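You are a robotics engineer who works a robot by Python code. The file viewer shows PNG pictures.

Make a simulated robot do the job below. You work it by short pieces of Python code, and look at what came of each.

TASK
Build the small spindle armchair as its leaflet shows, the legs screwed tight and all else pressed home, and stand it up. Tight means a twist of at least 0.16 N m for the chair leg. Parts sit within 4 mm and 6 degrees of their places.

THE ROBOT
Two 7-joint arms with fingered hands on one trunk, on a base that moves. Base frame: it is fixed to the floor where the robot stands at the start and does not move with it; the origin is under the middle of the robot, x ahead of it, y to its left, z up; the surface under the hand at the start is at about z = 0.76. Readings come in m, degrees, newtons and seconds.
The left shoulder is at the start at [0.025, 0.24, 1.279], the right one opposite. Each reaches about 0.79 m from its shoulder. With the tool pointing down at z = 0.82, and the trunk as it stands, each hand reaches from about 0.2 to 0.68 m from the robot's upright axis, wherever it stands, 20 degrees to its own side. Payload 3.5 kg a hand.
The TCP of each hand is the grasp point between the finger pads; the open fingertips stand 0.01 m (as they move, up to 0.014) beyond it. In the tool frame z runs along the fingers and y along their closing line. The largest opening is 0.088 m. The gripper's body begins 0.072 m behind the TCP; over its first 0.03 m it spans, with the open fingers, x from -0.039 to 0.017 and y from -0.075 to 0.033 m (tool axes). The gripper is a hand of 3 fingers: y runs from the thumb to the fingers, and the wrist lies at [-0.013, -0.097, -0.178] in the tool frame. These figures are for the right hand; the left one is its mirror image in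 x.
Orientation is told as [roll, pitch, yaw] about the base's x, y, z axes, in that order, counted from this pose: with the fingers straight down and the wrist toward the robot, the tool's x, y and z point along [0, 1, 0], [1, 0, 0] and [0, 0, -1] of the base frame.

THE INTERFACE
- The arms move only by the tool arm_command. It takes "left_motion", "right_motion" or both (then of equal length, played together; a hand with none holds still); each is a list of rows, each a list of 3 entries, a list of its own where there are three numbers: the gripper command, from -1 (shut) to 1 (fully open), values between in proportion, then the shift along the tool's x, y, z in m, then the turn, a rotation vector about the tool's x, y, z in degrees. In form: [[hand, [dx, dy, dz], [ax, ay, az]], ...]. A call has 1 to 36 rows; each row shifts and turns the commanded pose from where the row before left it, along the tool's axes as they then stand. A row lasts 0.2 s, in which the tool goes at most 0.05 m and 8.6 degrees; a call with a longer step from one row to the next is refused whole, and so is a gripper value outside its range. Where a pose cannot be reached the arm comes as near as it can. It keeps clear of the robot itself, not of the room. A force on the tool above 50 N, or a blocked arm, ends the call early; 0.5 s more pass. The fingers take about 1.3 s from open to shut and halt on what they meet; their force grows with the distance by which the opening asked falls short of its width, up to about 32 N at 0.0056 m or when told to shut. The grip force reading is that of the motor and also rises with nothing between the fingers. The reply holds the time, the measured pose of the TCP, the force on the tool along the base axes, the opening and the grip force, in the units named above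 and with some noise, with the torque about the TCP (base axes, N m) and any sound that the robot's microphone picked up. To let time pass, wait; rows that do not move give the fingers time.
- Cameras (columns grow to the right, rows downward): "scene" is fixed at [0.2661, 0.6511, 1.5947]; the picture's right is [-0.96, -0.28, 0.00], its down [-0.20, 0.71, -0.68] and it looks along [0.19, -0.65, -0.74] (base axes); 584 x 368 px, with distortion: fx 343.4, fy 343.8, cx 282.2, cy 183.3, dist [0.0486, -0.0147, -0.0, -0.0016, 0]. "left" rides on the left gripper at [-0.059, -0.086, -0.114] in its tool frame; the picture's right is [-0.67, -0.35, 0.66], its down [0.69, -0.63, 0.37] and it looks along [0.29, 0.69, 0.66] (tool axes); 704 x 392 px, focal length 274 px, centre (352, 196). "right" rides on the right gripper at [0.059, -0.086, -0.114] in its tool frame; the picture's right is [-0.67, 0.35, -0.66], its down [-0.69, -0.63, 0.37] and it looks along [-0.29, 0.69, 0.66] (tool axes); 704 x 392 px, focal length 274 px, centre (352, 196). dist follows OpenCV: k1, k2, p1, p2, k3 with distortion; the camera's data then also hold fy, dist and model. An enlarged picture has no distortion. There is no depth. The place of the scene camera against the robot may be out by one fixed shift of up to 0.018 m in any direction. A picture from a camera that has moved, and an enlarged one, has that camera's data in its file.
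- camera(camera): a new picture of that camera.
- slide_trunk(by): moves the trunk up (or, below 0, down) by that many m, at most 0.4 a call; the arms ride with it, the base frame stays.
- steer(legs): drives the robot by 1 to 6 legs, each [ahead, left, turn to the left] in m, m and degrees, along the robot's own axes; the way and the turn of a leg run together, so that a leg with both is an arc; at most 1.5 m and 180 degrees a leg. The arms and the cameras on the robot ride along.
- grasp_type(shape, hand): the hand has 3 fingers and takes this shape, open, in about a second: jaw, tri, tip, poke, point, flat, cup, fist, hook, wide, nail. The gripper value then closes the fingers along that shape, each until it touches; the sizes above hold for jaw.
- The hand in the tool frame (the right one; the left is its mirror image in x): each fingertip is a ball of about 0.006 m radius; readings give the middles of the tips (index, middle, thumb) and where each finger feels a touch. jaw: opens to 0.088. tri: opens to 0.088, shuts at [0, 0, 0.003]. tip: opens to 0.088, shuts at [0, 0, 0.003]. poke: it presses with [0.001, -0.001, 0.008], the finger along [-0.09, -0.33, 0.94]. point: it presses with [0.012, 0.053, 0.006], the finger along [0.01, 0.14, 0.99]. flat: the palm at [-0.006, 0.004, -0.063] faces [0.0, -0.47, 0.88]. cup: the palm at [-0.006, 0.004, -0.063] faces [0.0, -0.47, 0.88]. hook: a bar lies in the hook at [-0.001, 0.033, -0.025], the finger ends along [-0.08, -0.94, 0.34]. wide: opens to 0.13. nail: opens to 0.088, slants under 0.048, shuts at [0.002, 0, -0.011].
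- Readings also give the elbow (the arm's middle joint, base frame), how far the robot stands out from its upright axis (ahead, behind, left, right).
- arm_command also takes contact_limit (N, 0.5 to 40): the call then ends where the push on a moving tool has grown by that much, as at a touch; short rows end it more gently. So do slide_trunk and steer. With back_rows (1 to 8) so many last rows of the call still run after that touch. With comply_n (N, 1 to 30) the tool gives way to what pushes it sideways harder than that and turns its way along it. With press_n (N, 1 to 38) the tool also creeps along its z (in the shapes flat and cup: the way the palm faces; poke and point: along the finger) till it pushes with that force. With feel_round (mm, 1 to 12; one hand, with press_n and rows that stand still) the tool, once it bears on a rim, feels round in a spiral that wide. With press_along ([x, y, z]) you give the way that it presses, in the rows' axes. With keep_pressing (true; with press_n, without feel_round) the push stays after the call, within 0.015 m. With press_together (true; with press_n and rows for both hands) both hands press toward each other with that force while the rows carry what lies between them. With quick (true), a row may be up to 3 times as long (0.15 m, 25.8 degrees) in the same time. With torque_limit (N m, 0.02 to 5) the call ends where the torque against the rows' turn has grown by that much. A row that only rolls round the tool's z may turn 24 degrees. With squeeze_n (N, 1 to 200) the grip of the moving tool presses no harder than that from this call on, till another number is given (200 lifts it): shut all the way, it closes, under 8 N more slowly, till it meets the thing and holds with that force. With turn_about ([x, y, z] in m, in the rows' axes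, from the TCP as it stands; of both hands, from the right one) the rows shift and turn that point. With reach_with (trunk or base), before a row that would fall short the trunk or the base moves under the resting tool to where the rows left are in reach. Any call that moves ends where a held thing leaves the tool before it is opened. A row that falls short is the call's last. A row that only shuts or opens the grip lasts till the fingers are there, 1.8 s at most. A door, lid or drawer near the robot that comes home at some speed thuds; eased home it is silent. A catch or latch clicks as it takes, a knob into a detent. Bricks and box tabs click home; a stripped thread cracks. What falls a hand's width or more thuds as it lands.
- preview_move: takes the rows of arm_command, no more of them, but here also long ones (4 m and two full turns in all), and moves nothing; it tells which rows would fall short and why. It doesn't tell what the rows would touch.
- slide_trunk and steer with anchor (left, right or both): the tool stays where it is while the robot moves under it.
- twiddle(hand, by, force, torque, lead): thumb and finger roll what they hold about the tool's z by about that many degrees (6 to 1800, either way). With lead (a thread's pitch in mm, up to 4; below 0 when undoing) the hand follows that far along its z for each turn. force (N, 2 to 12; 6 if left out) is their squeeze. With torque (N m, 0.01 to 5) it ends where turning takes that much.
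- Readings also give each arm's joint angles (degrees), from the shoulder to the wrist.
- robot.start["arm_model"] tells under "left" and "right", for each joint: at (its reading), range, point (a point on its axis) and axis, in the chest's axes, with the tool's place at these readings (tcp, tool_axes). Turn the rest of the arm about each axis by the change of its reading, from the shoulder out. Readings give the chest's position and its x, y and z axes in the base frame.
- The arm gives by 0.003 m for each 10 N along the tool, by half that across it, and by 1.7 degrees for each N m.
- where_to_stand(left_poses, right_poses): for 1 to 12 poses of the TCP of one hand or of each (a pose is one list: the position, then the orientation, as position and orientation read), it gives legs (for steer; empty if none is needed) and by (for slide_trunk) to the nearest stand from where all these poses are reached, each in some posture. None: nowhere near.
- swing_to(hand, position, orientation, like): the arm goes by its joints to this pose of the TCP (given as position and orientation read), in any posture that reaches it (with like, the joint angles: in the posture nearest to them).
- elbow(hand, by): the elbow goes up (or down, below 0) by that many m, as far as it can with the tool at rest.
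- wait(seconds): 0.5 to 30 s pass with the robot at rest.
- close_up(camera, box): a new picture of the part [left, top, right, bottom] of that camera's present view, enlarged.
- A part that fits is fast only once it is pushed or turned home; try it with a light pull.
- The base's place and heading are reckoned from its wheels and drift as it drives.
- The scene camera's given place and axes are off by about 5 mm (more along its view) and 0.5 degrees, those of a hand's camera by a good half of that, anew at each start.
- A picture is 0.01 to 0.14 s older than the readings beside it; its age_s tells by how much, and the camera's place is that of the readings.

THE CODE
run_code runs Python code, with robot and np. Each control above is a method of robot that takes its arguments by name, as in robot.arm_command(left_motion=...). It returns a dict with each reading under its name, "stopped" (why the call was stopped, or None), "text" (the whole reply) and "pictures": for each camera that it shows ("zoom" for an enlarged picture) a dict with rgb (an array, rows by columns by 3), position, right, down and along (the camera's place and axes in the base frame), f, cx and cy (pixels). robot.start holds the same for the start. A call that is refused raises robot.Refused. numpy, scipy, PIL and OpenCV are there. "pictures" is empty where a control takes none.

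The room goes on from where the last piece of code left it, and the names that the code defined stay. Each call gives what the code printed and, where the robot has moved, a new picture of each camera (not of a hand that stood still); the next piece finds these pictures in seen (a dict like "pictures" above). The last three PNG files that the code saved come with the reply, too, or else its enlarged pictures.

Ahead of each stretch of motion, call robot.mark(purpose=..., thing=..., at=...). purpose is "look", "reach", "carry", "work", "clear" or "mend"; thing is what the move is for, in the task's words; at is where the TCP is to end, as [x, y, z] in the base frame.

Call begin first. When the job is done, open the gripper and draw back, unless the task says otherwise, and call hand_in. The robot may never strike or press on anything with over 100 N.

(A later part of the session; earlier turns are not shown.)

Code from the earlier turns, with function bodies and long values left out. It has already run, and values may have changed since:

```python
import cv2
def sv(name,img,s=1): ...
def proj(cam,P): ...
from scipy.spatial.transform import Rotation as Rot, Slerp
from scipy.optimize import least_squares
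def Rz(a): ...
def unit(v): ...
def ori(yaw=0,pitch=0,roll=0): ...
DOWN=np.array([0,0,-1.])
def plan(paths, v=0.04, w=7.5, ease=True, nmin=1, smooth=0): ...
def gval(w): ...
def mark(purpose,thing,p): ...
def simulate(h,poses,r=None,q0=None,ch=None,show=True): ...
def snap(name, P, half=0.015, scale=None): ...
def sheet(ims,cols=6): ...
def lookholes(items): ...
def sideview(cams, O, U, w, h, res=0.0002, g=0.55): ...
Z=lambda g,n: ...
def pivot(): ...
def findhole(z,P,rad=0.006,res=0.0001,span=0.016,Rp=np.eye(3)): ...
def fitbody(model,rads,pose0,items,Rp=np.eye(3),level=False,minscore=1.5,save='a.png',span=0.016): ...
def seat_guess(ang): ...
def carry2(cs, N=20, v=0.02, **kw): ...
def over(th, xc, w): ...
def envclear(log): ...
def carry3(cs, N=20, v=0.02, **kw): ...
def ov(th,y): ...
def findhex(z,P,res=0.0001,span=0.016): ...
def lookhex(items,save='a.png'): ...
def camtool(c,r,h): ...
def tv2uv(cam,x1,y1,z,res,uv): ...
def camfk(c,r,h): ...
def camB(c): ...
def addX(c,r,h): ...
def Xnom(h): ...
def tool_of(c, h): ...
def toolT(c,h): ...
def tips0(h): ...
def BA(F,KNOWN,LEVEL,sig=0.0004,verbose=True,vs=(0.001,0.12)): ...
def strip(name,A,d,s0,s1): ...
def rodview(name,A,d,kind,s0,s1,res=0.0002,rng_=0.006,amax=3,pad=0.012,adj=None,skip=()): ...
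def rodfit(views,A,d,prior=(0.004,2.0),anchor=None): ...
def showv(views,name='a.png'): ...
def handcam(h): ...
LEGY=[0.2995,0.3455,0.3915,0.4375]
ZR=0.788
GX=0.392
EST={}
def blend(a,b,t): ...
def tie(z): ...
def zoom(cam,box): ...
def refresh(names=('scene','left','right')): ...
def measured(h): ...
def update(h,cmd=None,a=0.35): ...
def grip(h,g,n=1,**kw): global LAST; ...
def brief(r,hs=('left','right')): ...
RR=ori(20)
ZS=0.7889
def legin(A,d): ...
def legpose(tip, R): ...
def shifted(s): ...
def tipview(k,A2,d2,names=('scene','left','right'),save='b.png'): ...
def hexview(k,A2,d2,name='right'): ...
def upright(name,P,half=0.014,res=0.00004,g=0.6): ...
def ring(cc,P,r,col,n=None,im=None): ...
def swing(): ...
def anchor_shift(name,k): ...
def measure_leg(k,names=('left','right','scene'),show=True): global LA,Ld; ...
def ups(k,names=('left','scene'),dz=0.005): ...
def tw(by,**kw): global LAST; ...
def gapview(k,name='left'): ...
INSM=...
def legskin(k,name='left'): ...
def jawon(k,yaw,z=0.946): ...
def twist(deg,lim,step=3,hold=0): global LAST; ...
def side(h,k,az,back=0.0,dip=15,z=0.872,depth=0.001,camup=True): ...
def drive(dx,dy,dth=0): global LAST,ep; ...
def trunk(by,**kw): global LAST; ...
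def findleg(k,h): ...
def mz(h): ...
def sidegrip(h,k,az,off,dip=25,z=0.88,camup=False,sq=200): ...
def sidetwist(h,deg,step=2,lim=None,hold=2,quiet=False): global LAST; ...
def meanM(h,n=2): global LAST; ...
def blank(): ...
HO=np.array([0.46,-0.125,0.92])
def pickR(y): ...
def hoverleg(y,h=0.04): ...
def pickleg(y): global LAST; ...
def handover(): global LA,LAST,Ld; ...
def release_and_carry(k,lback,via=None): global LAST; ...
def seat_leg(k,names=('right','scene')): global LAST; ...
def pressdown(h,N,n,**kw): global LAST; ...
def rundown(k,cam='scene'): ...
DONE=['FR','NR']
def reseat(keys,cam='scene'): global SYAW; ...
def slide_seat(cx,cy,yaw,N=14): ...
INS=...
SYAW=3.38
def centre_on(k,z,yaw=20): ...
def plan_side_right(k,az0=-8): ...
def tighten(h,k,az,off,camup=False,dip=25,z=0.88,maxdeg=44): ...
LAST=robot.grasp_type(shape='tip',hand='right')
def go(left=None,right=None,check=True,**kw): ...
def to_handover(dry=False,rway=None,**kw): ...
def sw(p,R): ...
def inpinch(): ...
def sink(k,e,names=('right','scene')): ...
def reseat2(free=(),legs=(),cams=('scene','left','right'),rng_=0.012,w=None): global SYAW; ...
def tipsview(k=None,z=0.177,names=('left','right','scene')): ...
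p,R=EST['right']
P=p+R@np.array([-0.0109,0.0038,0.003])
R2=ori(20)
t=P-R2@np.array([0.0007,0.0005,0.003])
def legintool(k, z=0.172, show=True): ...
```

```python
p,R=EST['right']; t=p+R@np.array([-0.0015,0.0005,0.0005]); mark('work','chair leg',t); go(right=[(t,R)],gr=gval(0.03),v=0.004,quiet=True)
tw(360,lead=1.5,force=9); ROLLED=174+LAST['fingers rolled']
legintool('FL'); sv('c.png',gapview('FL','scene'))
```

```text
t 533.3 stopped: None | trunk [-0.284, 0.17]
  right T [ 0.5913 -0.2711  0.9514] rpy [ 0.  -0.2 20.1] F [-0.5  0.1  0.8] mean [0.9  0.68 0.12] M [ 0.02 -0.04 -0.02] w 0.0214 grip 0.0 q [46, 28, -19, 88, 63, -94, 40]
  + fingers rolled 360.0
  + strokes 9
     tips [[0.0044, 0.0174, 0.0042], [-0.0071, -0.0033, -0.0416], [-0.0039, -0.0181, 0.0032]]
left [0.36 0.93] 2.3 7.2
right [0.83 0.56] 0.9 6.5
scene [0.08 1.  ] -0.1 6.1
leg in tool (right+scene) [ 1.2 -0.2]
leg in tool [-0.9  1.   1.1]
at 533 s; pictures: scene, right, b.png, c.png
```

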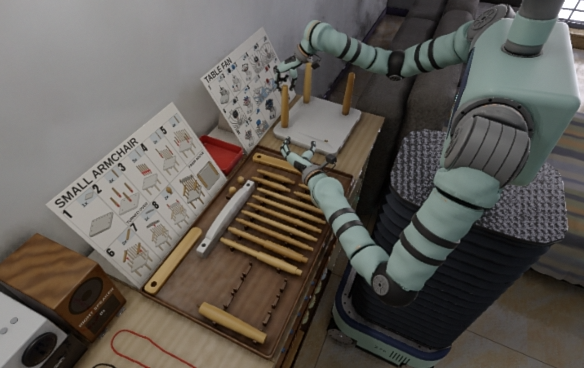

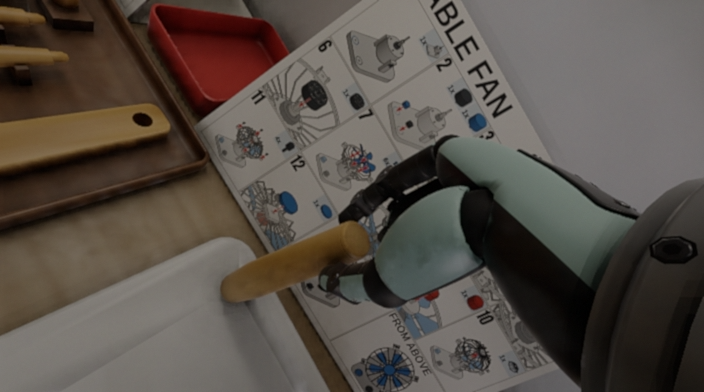

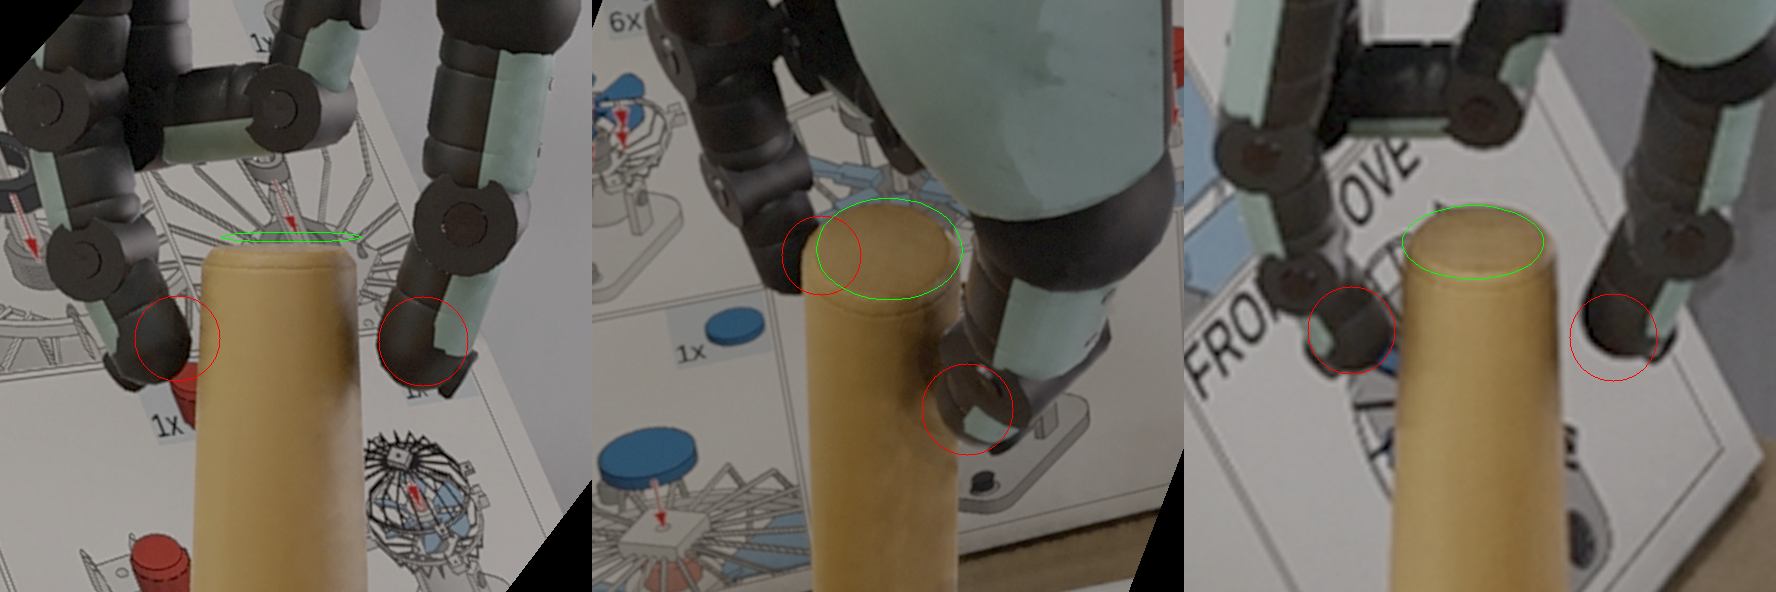

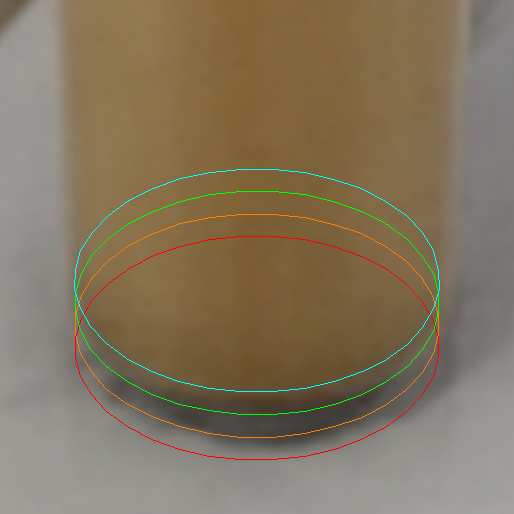

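```python
tw(900,lead=1.5,force=9); ROLLED+=LAST['fingers rolled']; refresh()
sv('c.png',np.hstack([gapview('FL','scene'),gapview('NR','scene'),gapview('FR','scene'),gapview('FL','right')]))
legintool('FL',z=0.169,show=False)
```

```text
t 579.2 stopped: None | trunk [-0.284, 0.17]
  right T [ 0.5912 -0.2714  0.9472] rpy [ 0.  -0.2 20.1] F [-0.3 -0.5 -0.2] mean [0.57 0.66 0.03] M [-0.01  0.03  0.02] w 0.0277 grip 0.0 q [45, 28, -19, 88, 62, -94, 39]
  + fingers rolled 899.0
  + strokes 22
     tips [[0.006, 0.0181, 0.0031], [-0.0073, -0.0024, -0.0407], [-0.0047, -0.0177, 0.0025]]
left [0.36 0.93] 2.1 7.0
right [0.83 0.56] 0.9 6.3
scene [0.08 1.  ] -0.3 6.2
leg in tool (right+scene) [ 1.3 -0.4]
at 579 s; pictures: scene, right
```

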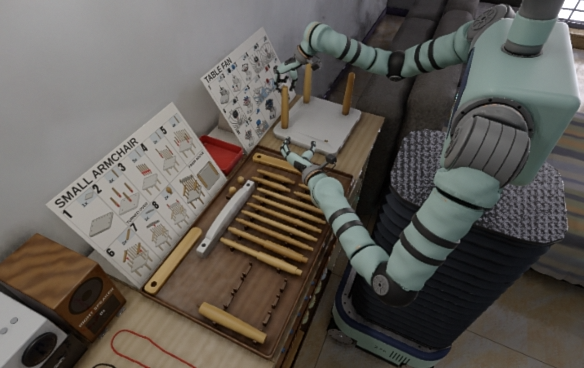

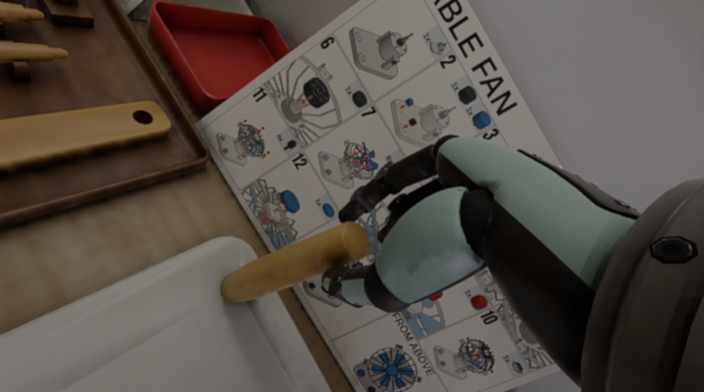

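```python
sv('c.png',np.hstack([gapview('FL','scene'),gapview('NR','scene'),gapview('FR','scene')]))
def topz(k,n='left'):
    cc=upright(n,INS[k]+[0,0,0.17],half=0.018,res=0.00007)
    for g_,col in ((0.166,(255,0,0)),(0.168,(255,128,0)),(0.170,(0,255,0)),(0.172,(0,255,255))): ring(cc,INS[k]+[0,0,g_],0.0095,col)
    return cc['rgb']
sv('b.png',np.hstack([topz(k) for k in ('FL','FR')]+[gapview('FR','left')]))
```

```text
at 579 s; pictures: c.png, b.png
```

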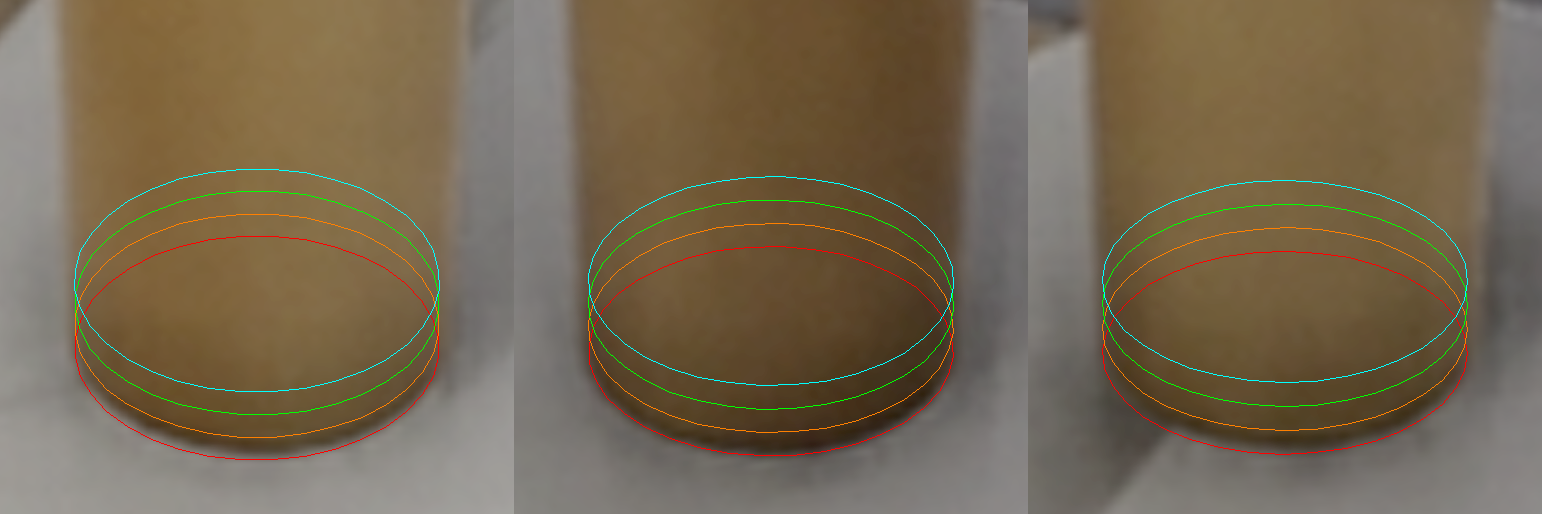

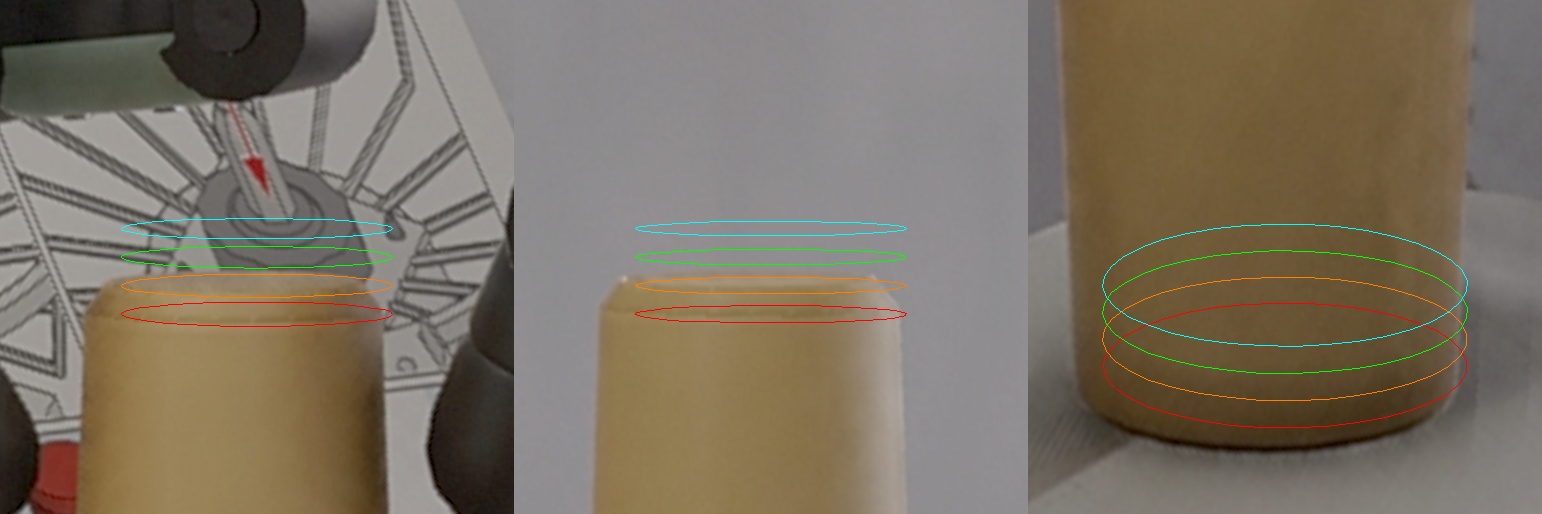

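```python
t0=topz('FL'); tw(120,lead=1.5,force=5); ROLLED+=LAST['fingers rolled']; refresh(); t1=topz('FL')
sv('b.png',np.hstack([t0,t1,gapview('FL','scene')])); legintool('FL',z=0.169,show=False)
```

```text
t 594.2 stopped: None | trunk [-0.284, 0.17]
  right T [ 0.5912 -0.2714  0.9472] rpy [ 0.  -0.2 20.1] F [1.2 0.2 0.9] mean [ 0.12 -0.22  0.03] M [-0.02  0.02 -0.02] w 0.0237 grip 0.0 q [45, 28, -19, 88, 62, -94, 39]
  + fingers rolled 118.0
  + strokes 6
     tips [[0.007, 0.0191, 0.0041], [-0.0071, -0.0026, -0.0405], [-0.0058, -0.0172, 0.0033]]
left [0.36 0.93] 2.0 7.2
right [0.83 0.56] 1.0 6.4
scene [0.08 1.  ] -0.3 6.2
leg in tool (right+scene) [ 1.5 -0.5]
at 594 s; pictures: scene, right, b.png
```

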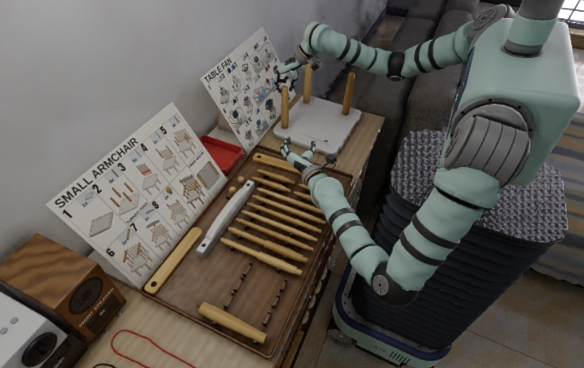

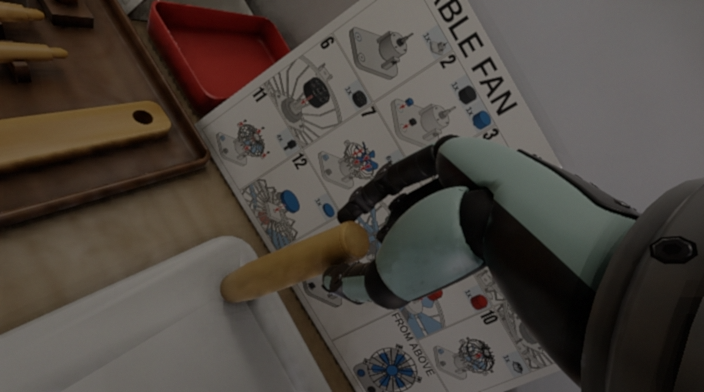

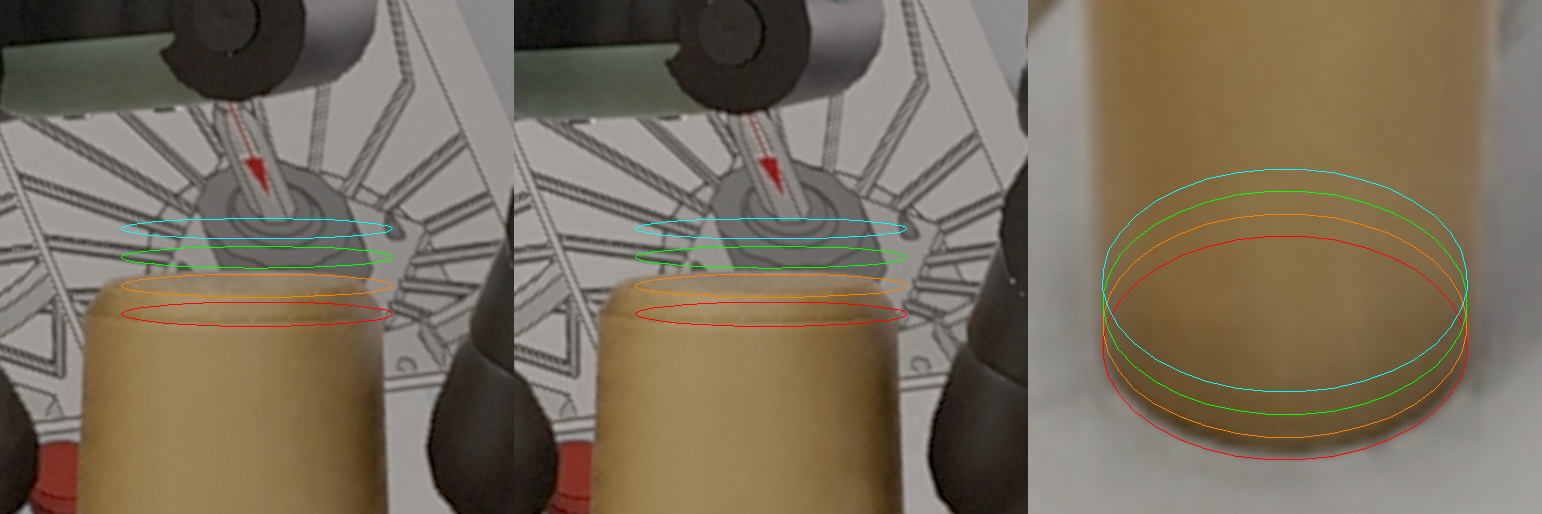

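```python
reseat2(['NL'],['FL','FR','NR'],rng_=0.005)
for az in (-45,-55,-65):
    print(az); pre=side('left','FL',az,back=0.05,dip=25,z=0.88,camup=True)
    pl=plan({'left':[EST['left'],pre,side('left','FL',az,dip=25,z=0.88,camup=True),side('left','FL',az-45,dip=25,z=0.88,camup=True)]})
    simulate('left',pl['left'])
```

```text
seat [ 0.5032 -0.3625 -2.7513] res ['NL'] [('FL', 'scene'), ('FL', 'left'), ('FL', 'right'), ('FR', 'scene'), ('FR', 'left'), ('NR', 'scene')] [-0.4  0.2  0.9 -1.4 -0.8  0.6 -1.2 -0.1 -0. ] moved {'FL': [0.0, -0.0], 'FR': [-0.0, -0.0], 'NL': [0.0, -0.0], 'NR': [-0.0, -0.0]}
-45
left err 0.0002 margin 3 body 0.039 low elbow [0.1229 0.2753 0.9524] q end [ 64.   3. -69.  38. 158.  -3. -22.]
    room clearance of forearm (0.079, array([0.308 , 0.0575, 0.9237]), 'table')
-55
left err 0.0021 margin 3 body 0.054 low elbow [0.1236 0.2762 0.9531] q end [ 69.  -7. -57.  11. 161. -32. -23.]
    room clearance of forearm (0.078, array([0.3113, 0.0608, 0.9234]), 'table')
-65
left err 0.0436 margin 3 body 0.048 low elbow [0.1242 0.2767 0.9536] q end [ 69. -11. -16.   5. 120. -49. -18.]
    room clearance of forearm (0.078, array([0.3148, 0.064 , 0.9231]), 'table')
at 594 s; pictures: 1302_zoom.png, 1303_zoom.png, 1304_zoom.png
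```

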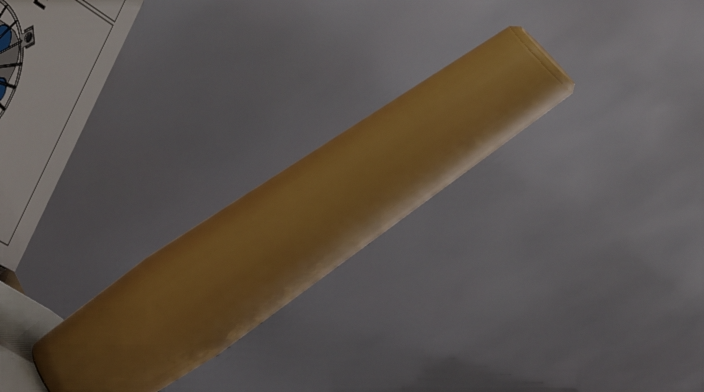

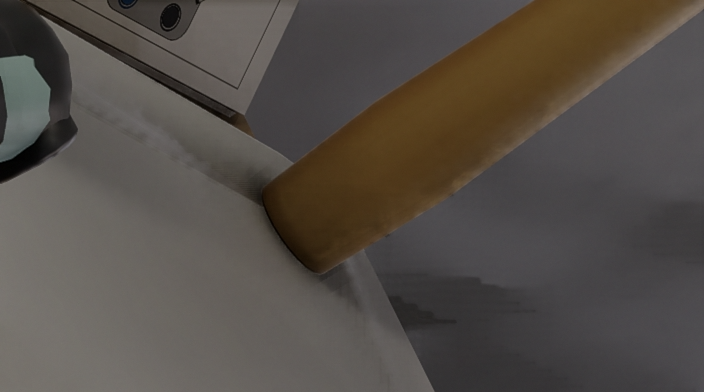

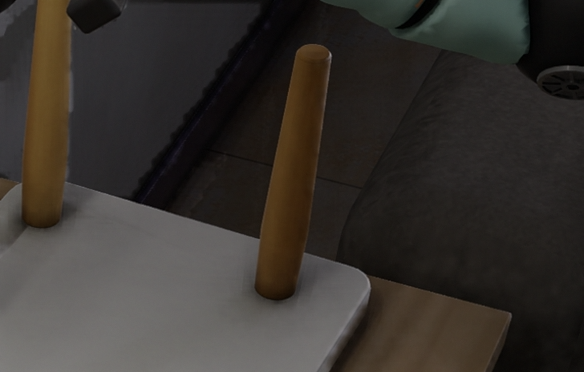

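```python
az=-40; pre=side('left','FL',az,back=0.05,dip=25,z=0.88,camup=True); pr,Rr=EST['right']
L=[blend(EST['left'],pre,0.2),pre]; Rw_=[(pr+[0,0,0.04],Rr),(np.array([0.53,-0.35,1.06]),Rr)]
go(left=L,right=Rw_,dry=True,smooth=1)
mark('reach','chair leg',side('left','FL',az,dip=25,z=0.88)[0])
go(left=L,right=Rw_,gl=gval(0.06),gr=gval(0.05),smooth=1,v=0.035)
off=findleg('FL','left')
```

```text
left err 0.0002 margin 15 body 0.048 low elbow [0.1221 0.2724 0.9506] q end [ 46.  -8. -54.  63. 119.  77. -47.]
    room clearance of forearm (0.078, array([0.308 , 0.0551, 0.9229]), 'table')
right err 0.0000 margin 38 body 0.145 low elbow [ 0.2706 -0.4441  1.0342] q end [  44.   43.   -8.  106.   88. -115.   52.]
    room clearance of forearm (0.166, array([ 0.2512, -0.5075,  1.0607]), 'sofa')
7 rows; ['every row is in reach', 'left fingertips at the last pose, as now bent (base frame): [[0.537, -0.316, 0.904], [0.534, -0.311, 0.891], [0.48, -0.361, 0.899]]', 'right fingertips at the last pose, as now bent (base frame): [[0.479, -0.426, 1.055], [0.46, -0.444, 1.099], [0.446, -0.445, 1.056]]']
t 597.0 stopped: None | trunk [-0.284, 0.17]
  left T [ 0.5577 -0.2448  0.9013] rpy [-65.2   0.2  50. ] F [ 0.2 -0.4 -0.8] M [-0.01 -0.    0.  ] w 0.06 grip 0.0 q [48, -6, -58, 64, 122, 80, -45]
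  right T [ 0.5293 -0.3518  1.0593] rpy [ 0.   0.2 20.2] F [-0.3 -0.6  0.8] M [0.01 0.01 0.  ] w 0.0514 grip 0.1 q [45, 44, -10, 106, 89, -115, 53]
   off target left [ 0.6 -1.1 -0.2] mm [-0.2 -0.  -0.1] elbow [0.2372 0.0469 0.9949]
   off target right [ 0.1 -2.   0.3] mm [-0.2  0.3  0. ] elbow [ 0.247  -0.5237  1.0672]
leg seen off by [0.2 1.3 0. ] dr -0.13
at 597 s; pictures: scene, right, left, a.png
```

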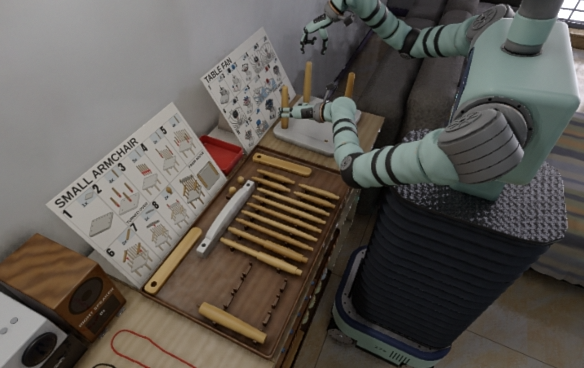

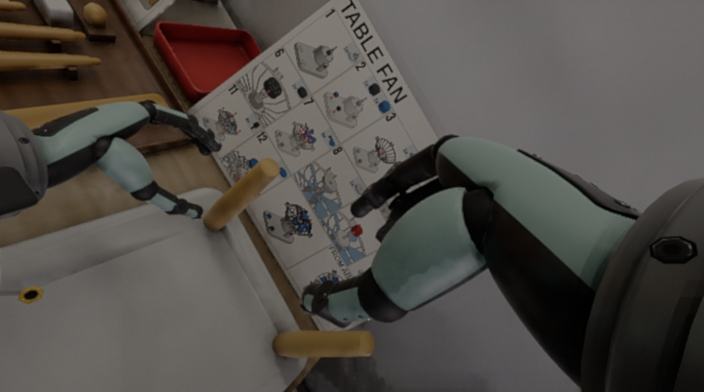

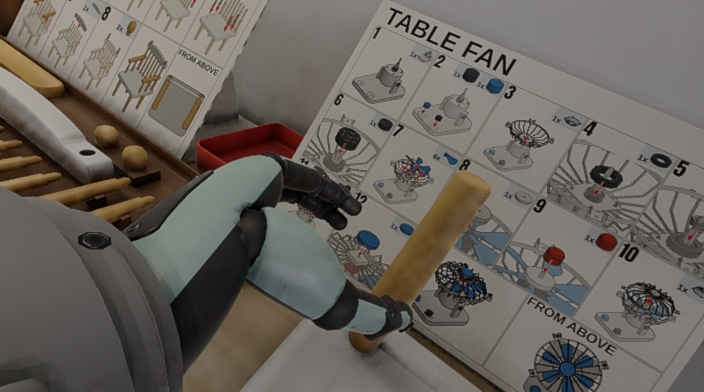

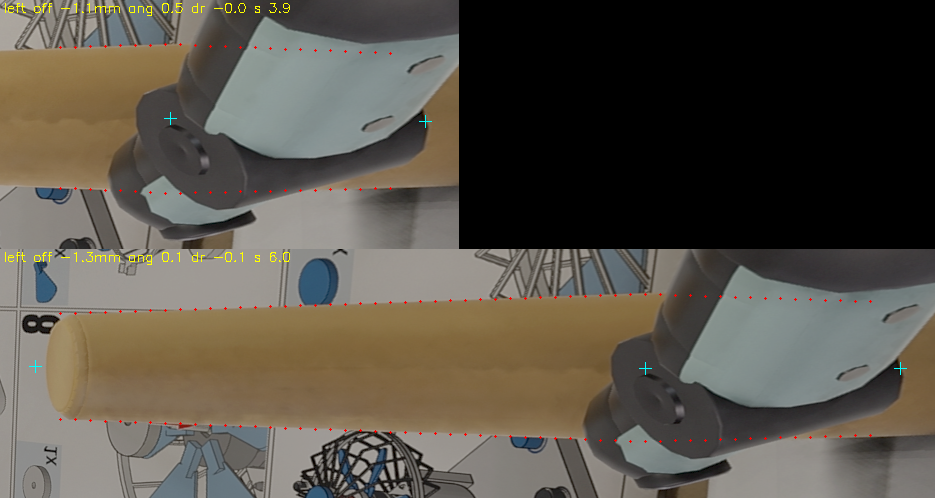

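```python
m=tighten('left','FL',az,off,camup=True); print(m)
```

```text
t 601.1 stopped: None | trunk [-0.284, 0.17]
  left T [ 0.5921 -0.2695  0.8787] rpy [-64.7  -0.   50. ] F [0.1 0.3 0.3] mean [0.3  0.15 0.27] M [ 0.01  0.05 -0.04] w 0.0156 grip 32.4 q [61, -15, -65, 36, 132, 69, -28]
     touch [[-0.0049, 0.012, 0.0026], [0.0086, 0.0117, 0.0035], [0.0001, -0.0133, 0.0017]]
     tips [[-0.0068, 0.0141, 0.0029], [0.0087, 0.0143, 0.0032], [-0.0004, -0.0165, 0.0016]]
turned 7.7 Mz 0.14 F [2.4 0.4 0.2] grip 32.4 tips [[-0.0068, 0.0141, 0.0029], [0.009, 0.0143, 0.0026], [-0.0013, -0.0176, 0.0027]]  []
turned 4.0 Mz 0.16 F [2.7 0.7 0.1] grip 32.0 tips [[-0.0062, 0.0127, 0.003], [0.009, 0.0143, 0.0026], [-0.0013, -0.0176, 0.0027]]  []
turned 4.0 Mz 0.22 F [3.3 0.  1.3] grip 32.0 tips [[-0.0062, 0.0127, 0.003], [0.0099, 0.0139, 0.0033], [-0.0008, -0.0179, 0.0032]]  []
turned 4.1 Mz 0.25 F [ 3.5 -0.1  0.5] grip 31.8 tips [[-0.0062, 0.0127, 0.003], [0.0099, 0.0139, 0.0033], [-0.0007, -0.0178, 0.0024]]  []
Mz [0.25 0.28 0.26] F [ 3.6 -0.5  0.8]
0.26333333333333325
at 606 s; pictures: scene, left
```

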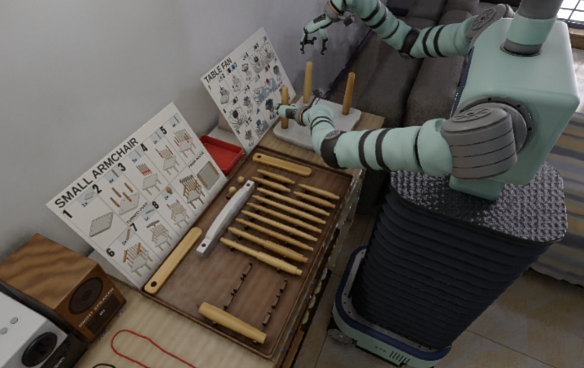

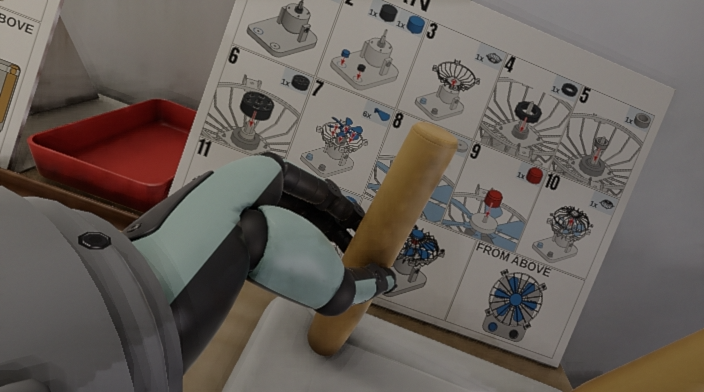

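```python
DONE.append('FL')
p,R=EST['left']; mark('clear','chair leg',p-0.05*R[:,2]); grip('left',gval(0.06),n=1); update('left')
```

```text
t 607.9 stopped: None | trunk [-0.284, 0.17]
  left T [ 0.5904 -0.2701  0.8794] rpy [-64.9  -0.1  29.9] F [-0.3  0.1 -0.3] mean [1.17 0.4  0.43] M [-0.02  0.04  0.01] w 0.0593 grip 0.0 q [64, 1, -79, 52, 148, 50, -21]
     tips [[-0.0047, 0.0359, 0.0029], [0.0102, 0.0355, 0.0025], [-0.0002, -0.0373, 0.0025]]
at 608 s; pictures: scene, left
```

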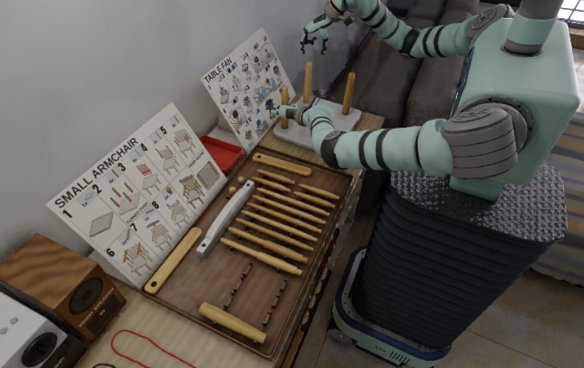

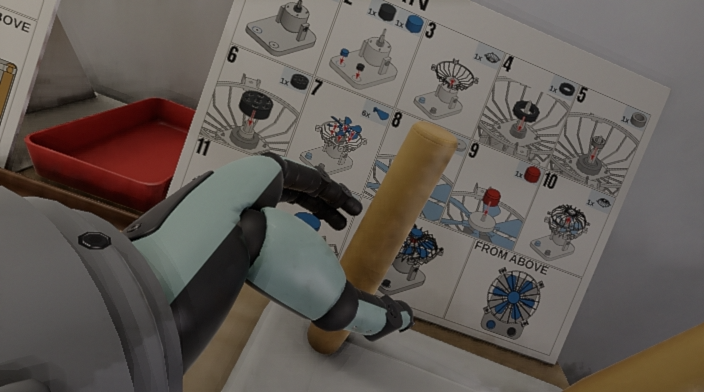

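```python
p,R=EST['left']; a=(p-0.05*R[:,2],R); hv=hoverleg(LEGY[3]); m=blend(a,hv,0.35); m[0][2]=0.94; m2=blend(a,hv,0.85); m2[0][2]=0.89
L=[a,m,m2,hv]; pl=go(left=L,dry=True,smooth=1,v=0.045,w=8)
q,log=simulate('left',pl['left'],show=False)
for (p_,R_),l in list(zip(pl['left'],log))[::2]: print(np.round(p_,3),np.round(l[5]),round(l[2],3))
```

```text
left err 0.0001 margin 5 body 0.091 low elbow [0.3027 0.0978 1.0522] q end [ 44.  78. -71.  60. 151. -79. -93.]
    room clearance of forearm (0.11, array([ 0.4117, -0.1497,  0.9551]), 'table')
20 rows; ['every row is in reach', 'left fingertips at the last pose, as now bent (base frame): [[0.445, 0.321, 0.816], [0.459, 0.319, 0.816], [0.461, 0.39, 0.833]]']
[ 0.579 -0.246  0.891] [ 63.   8. -80.  65. 148.  57. -25.] 0.091
[ 0.554 -0.177  0.91 ] [ 63.  27. -83.  87. 151.  54. -32.] 0.134
[ 0.534 -0.102  0.923] [ 66.  44. -87.  99. 154.  39. -34.] 0.169
[ 0.515 -0.028  0.934] [ 68.  59. -90. 104. 155.  19. -34.] 0.192
[0.495 0.047 0.933] [ 64.  70. -85. 103. 152.  -4. -34.] 0.208
[0.475 0.121 0.922] [ 56.  76. -76.  97. 154. -28. -40.] 0.218
[0.455 0.195 0.91 ] [ 52.  79. -72.  90. 157. -47. -49.] 0.223
[0.435 0.27  0.899] [ 51.  82. -71.  82. 159. -63. -59.] 0.226
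[0.415 0.343 0.879] [ 49.  82. -71.  74. 157. -74. -72.] 0.227
[0.397 0.41  0.84 ] [ 45.  79. -71.  64. 152. -78. -88.] 0.226
at 608 s; pictures: scene
```

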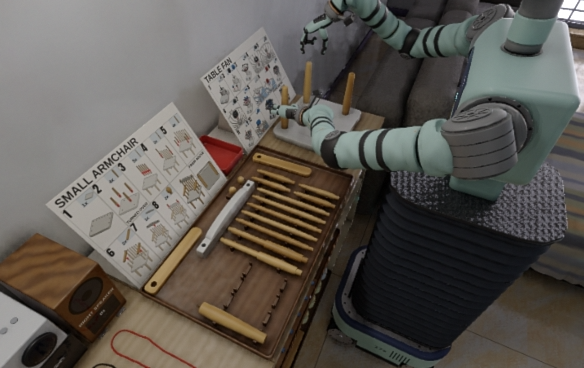

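```python
mark('reach','chair leg',[GX,LEGY[3],ZR]); go(left=L,gl=lambda t:gval(0.06 if t<0.3 else 0.044),smooth=1,v=0.045,w=8); assert not LAST['stopped']
pickleg(LEGY[3])
```

```text
t 613.1 stopped: None | trunk [-0.284, 0.17]
  left T [0.3919 0.4282 0.8271] rpy [ -0.2  11.9 -89.8] F [ 0.9  0.1 -0.4] M [-0.02  0.01  0.  ] w 0.0435 grip 0.0 q [37, 76, -56, 60, 144, -84, -87]
   off target left [-0.9 -1.2  0.2] mm [-0.1  0.2  0.3] elbow [0.1534 0.4048 1.1483]
leg dy mm 2.3 dr -0.02 score 8.1
t 614.4 stopped: None | trunk [-0.284, 0.17]
  left T [0.3912 0.4377 0.7879] rpy [  0.1  12.3 -89.8] F [-0.3  0.7 -0.1] M [-0.03 -0.01  0.02] w 0.0435 grip 0.0 q [36, 69, -55, 50, 142, -84, -92]
   off target left [-1.6 -1.1 -0.5] mm [ 0.3 -0.   0.1] elbow [0.1658 0.3907 1.1201]
t 615.9 stopped: None | trunk [-0.284, 0.17]
  left T [0.3911 0.4381 0.7878] rpy [  0.1  12.3 -89.8] F [ 0.5 -0.6  1.3] mean [ 0.03 -0.24 -0.1 ] M [ 0.02 -0.02  0.  ] w 0.0208 grip 24.4 q [36, 69, -55, 50, 142, -84, -92]
     touch [[-0.0059, 0.0114, 0.0031], [0.0085, 0.0131, 0.0031], [-0.0001, -0.0142, 0.0025]]
     tips [[-0.0055, 0.0148, 0.0037], [0.0097, 0.0156, 0.0035], [-0.001, -0.017, 0.002]]
at 616 s; pictures: scene, left, a.png
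```

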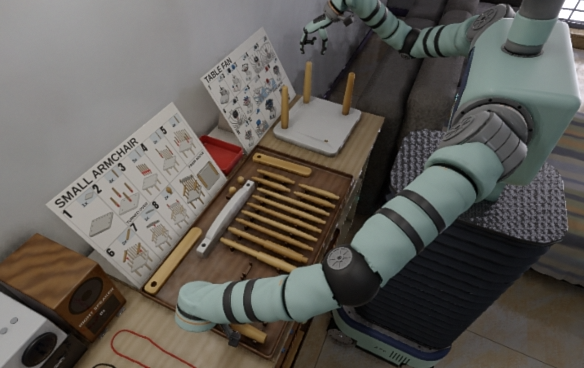

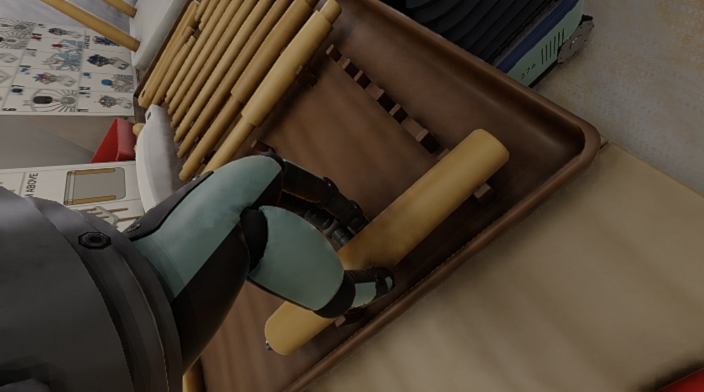

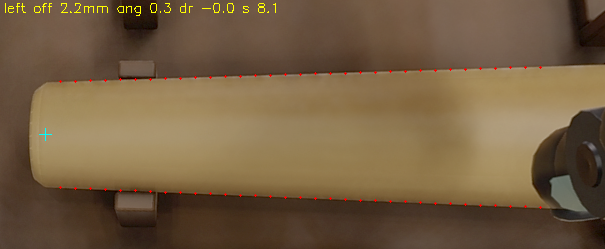

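```python
pr,Rr=EST['right']; e=(HO+[0,0,0.13],RR); RWAY=[blend((pr,Rr),e,0.05),blend((pr,Rr),e,0.3),e]
to_handover(dry=True)
mark('carry','chair leg',HO); to_handover(); RWAY=None; assert not LAST['stopped'] and np.linalg.norm(EST['left'][0]-HO)<0.01
refresh(); p,R=EST['left']; d=R[:,0]; A=p+R@np.array([-0.0865,0,0.002])
vs=[rodview('left',A,d,'leg',0.003,0.075),rodview('right',A,d,'leg',0.005,0.17,skip=[(0.07,0.105)]),rodview('scene',A,d,'leg',0.005,0.17,skip=[(0.07,0.105)])]; showv(vs,'c.png')
vs[1]['sig']=0.0004
A,d=rodfit(vs,A,d); print('foot',A,'tilt',np.round(np.degrees(d[:2]),1),[round(v['score'],1) for v in vs])
LA,Ld=np.array([0.0018,0.0,-0.0075]),unit([0,-0.04,1.])
Rg=Rot.from_rotvec(np.cross(RR@Ld,d)).as_matrix()@RR; tg=A-Rg@LA
mark('reach','chair leg',tg)
go(right=[(tg-d*0.02,Rg),(tg,Rg)],gr=gval(0.036),v=0.015,quiet=True); assert not LAST['stopped']
x,v=inpinch(); refresh(); SH={}; tipsview()
```

```text
left err 0.0001 margin 3 body 0.050 low elbow [0.0995 0.2049 0.9208] q end [ 12.  17. -37.  98. 146.   5. -41.]
    room clearance of forearm (0.062, array([0.3204, 0.0217, 0.9074]), 'table')
right err 0.0002 margin 28 body 0.133 low elbow [ 0.2677 -0.487   1.0659] q end [  59.   25.  -37.  115.   82. -129.   93.]
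    room clearance of forearm (0.17, array([ 0.2474, -0.5161,  1.0687]), 'sofa')
21 rows; ['every row is in reach', 'left fingertips at the last pose, as now bent (base frame): [[0.445, -0.203, 0.928], [0.446, -0.203, 0.913], [0.413, -0.205, 0.923]]', 'right fingertips at the last pose, as now bent (base frame): [[0.462, -0.197, 1.045], [0.43, -0.21, 1.089], [0.401, -0.208, 1.046]]']
t 621.4 stopped: None | trunk [-0.284, 0.17]
  left T [ 0.4589 -0.1228  0.922 ] rpy [-90.1   0.1  15.1] F [-0.  -0.4 -0.5] M [ 0.01  0.04 -0.02] w 0.0176 grip 24.9 q [16, 22, -43, 100, 119, 11, -11]
     touch [[-0.0013, 0.0132, 0.0028], [0.008, 0.011, 0.0034], [-0.0038, -0.0132, 0.0023]]
  right T [ 0.461  -0.1242  1.0507] rpy [-0.1  0.2 20.2] F [ 0.3 -0.   0.4] M [-0.01 -0.    0.01] w 0.0514 grip 0.0 q [60, 25, -37, 114, 83, -129, 94]
   off target left [-1.4  1.7  2.4] mm [-0.1  0.   0.1] elbow [0.117  0.2233 0.9328]
   off target right [1.8 0.7 1.2] mm [-0.1  0.2  0.1] elbow [ 0.3077 -0.4041  1.073 ]
foot [ 0.4625 -0.1202  1.0072] tilt [ 0.  -4.3] [np.float64(2.3), np.float64(2.9), np.float64(1.6)]
leg at pinch x mm -6.0 y -2.0 score 1.5
at 623 s; pictures: scene, right, left, c.png, b.png
```

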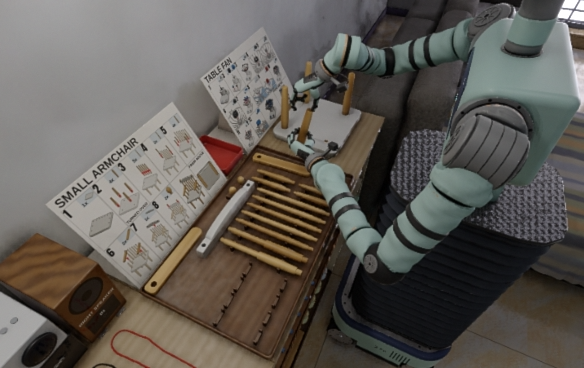

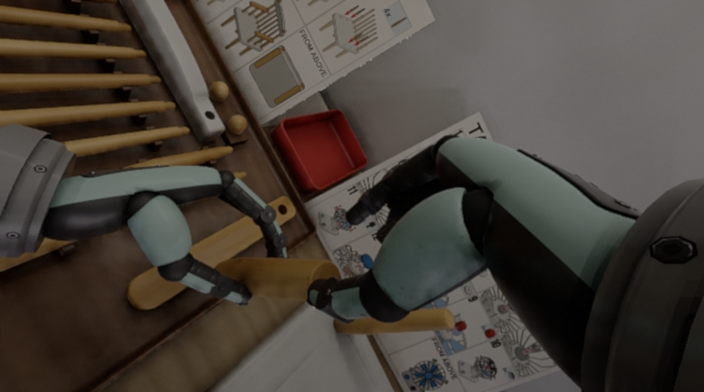

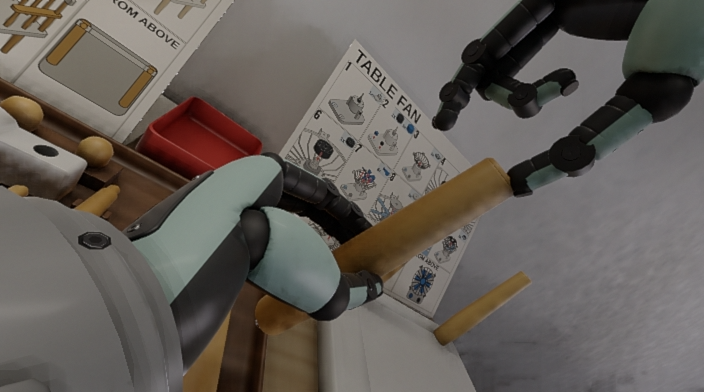

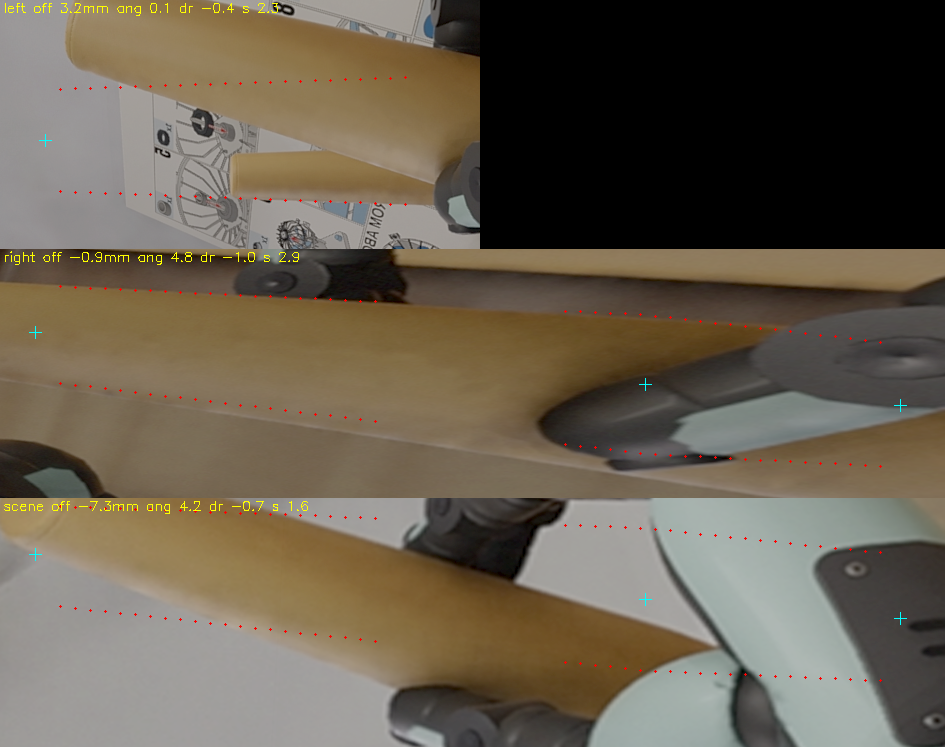

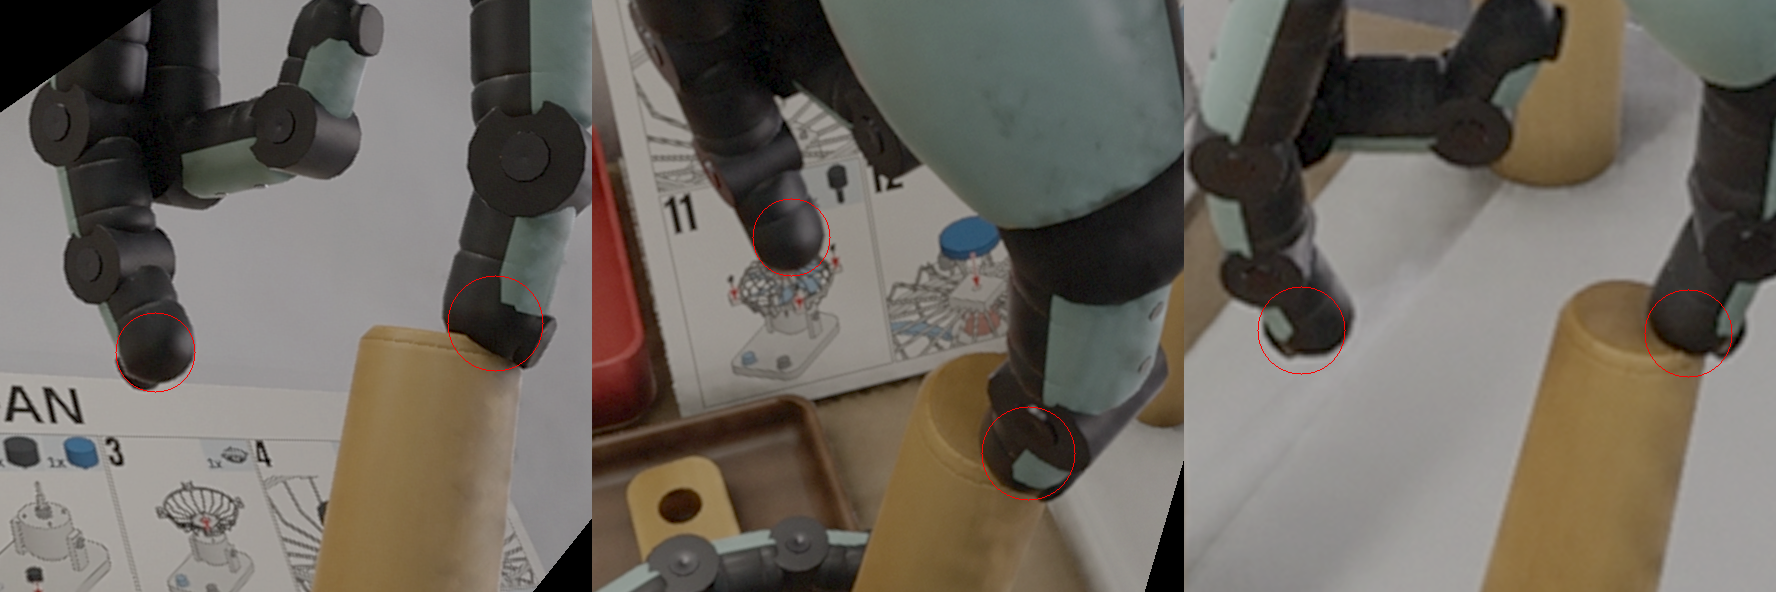

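```python
print(LAST['text'])
p,R=EST['left']; d0=unit(R[:,0]+0.25*R[:,1]); A0=p-0.08*d0
vs=[rodview('left',A0,d0,'leg',0.01,0.065,amax=12,rng_=0.012),rodview('right',A0,d0,'leg',0.02,0.16,skip=[(0.06,0.13)],amax=12,rng_=0.012),rodview('scene',A0,d0,'leg',0.01,0.12,skip=[(0.06,0.09)],amax=12,rng_=0.012)]; showv(vs,'c.png')
A,d=rodfit(vs,A0,d0,prior=(0.02,20)); print(A,np.degrees(d[:2]),'in left tool',R.T@(A-p),R.T@d)
```

```text
clock: 622.9
left_position: [0.4306, -0.2011, 0.9184]
left_orientation: [-89.8, 0.1, 5.4]
left_wrist_force: [3.1, 0.5, -13.4]
left_torque: [0.09, -0.05, 0.01]
left_gripper_width: 0.018
left_finger_force: 24.4
left_shape: jaw
left_fingertips: [[-0.0051, 0.0156, 0.0029], [0.0087, 0.0182, 0.0034], [0.0058, -0.0162, 0.0012]]
left_touch: [[-0.0045, 0.012, 0.0024], [0.0091, 0.0147, 0.004], [0.0058, -0.0125, 0.0015]]
left_joint angles: [15.4, 22.1, -42.7, 99.1, 118.6, 10.9, -11.0]
left_elbow: [0.1501, 0.2024, 0.9282]
right_position: [0.4338, -0.2, 1.0021]
right_orientation: [-4.0, -0.6, 10.4]
right_wrist_force: [-3.1, 0.0, 11.1]
right_torque: [-0.12, 0.39, -0.01]
right_gripper_width: 0.0379
right_finger_force: 0.0
right_shape: tip
right_fingertips: [[-0.0004, 0.0242, 0.0035], [-0.0086, -0.0027, -0.0392], [-0.0014, -0.0283, 0.002]]
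right_touch: [-, -, [-0.0009, -0.0272, 0.0058]]
right_joint angles: [55.1, 23.5, -42.2, 113.2, 71.0, -124.1, 88.9]
right_elbow: [0.2245, -0.4483, 1.0489]
right joints allow a turn about the tool's z of: [30.0, -150.0]
trunk travel left (down, up): [-0.284, 0.17]
robot x, y, heading: [-0.0197, -0.1046, -9.5]
stands out: [0.506, 0.248, 0.404, 0.362]
chest position: [-0.0269, -0.1044, 1.2091]
chest axes: [[0.9831, -0.1645, -0.0807], [0.165, 0.9863, -0.0002], [0.0796, -0.0131, 0.9967]]
stops so far: 1
[ 0.4444 -0.1293  0.9992] [10.1027  3.0806] in left tool [-0.0784 -0.0159  0.0009] [ 0.9827  0.185  -0.0073]
at 623 s; pictures: c.png
```

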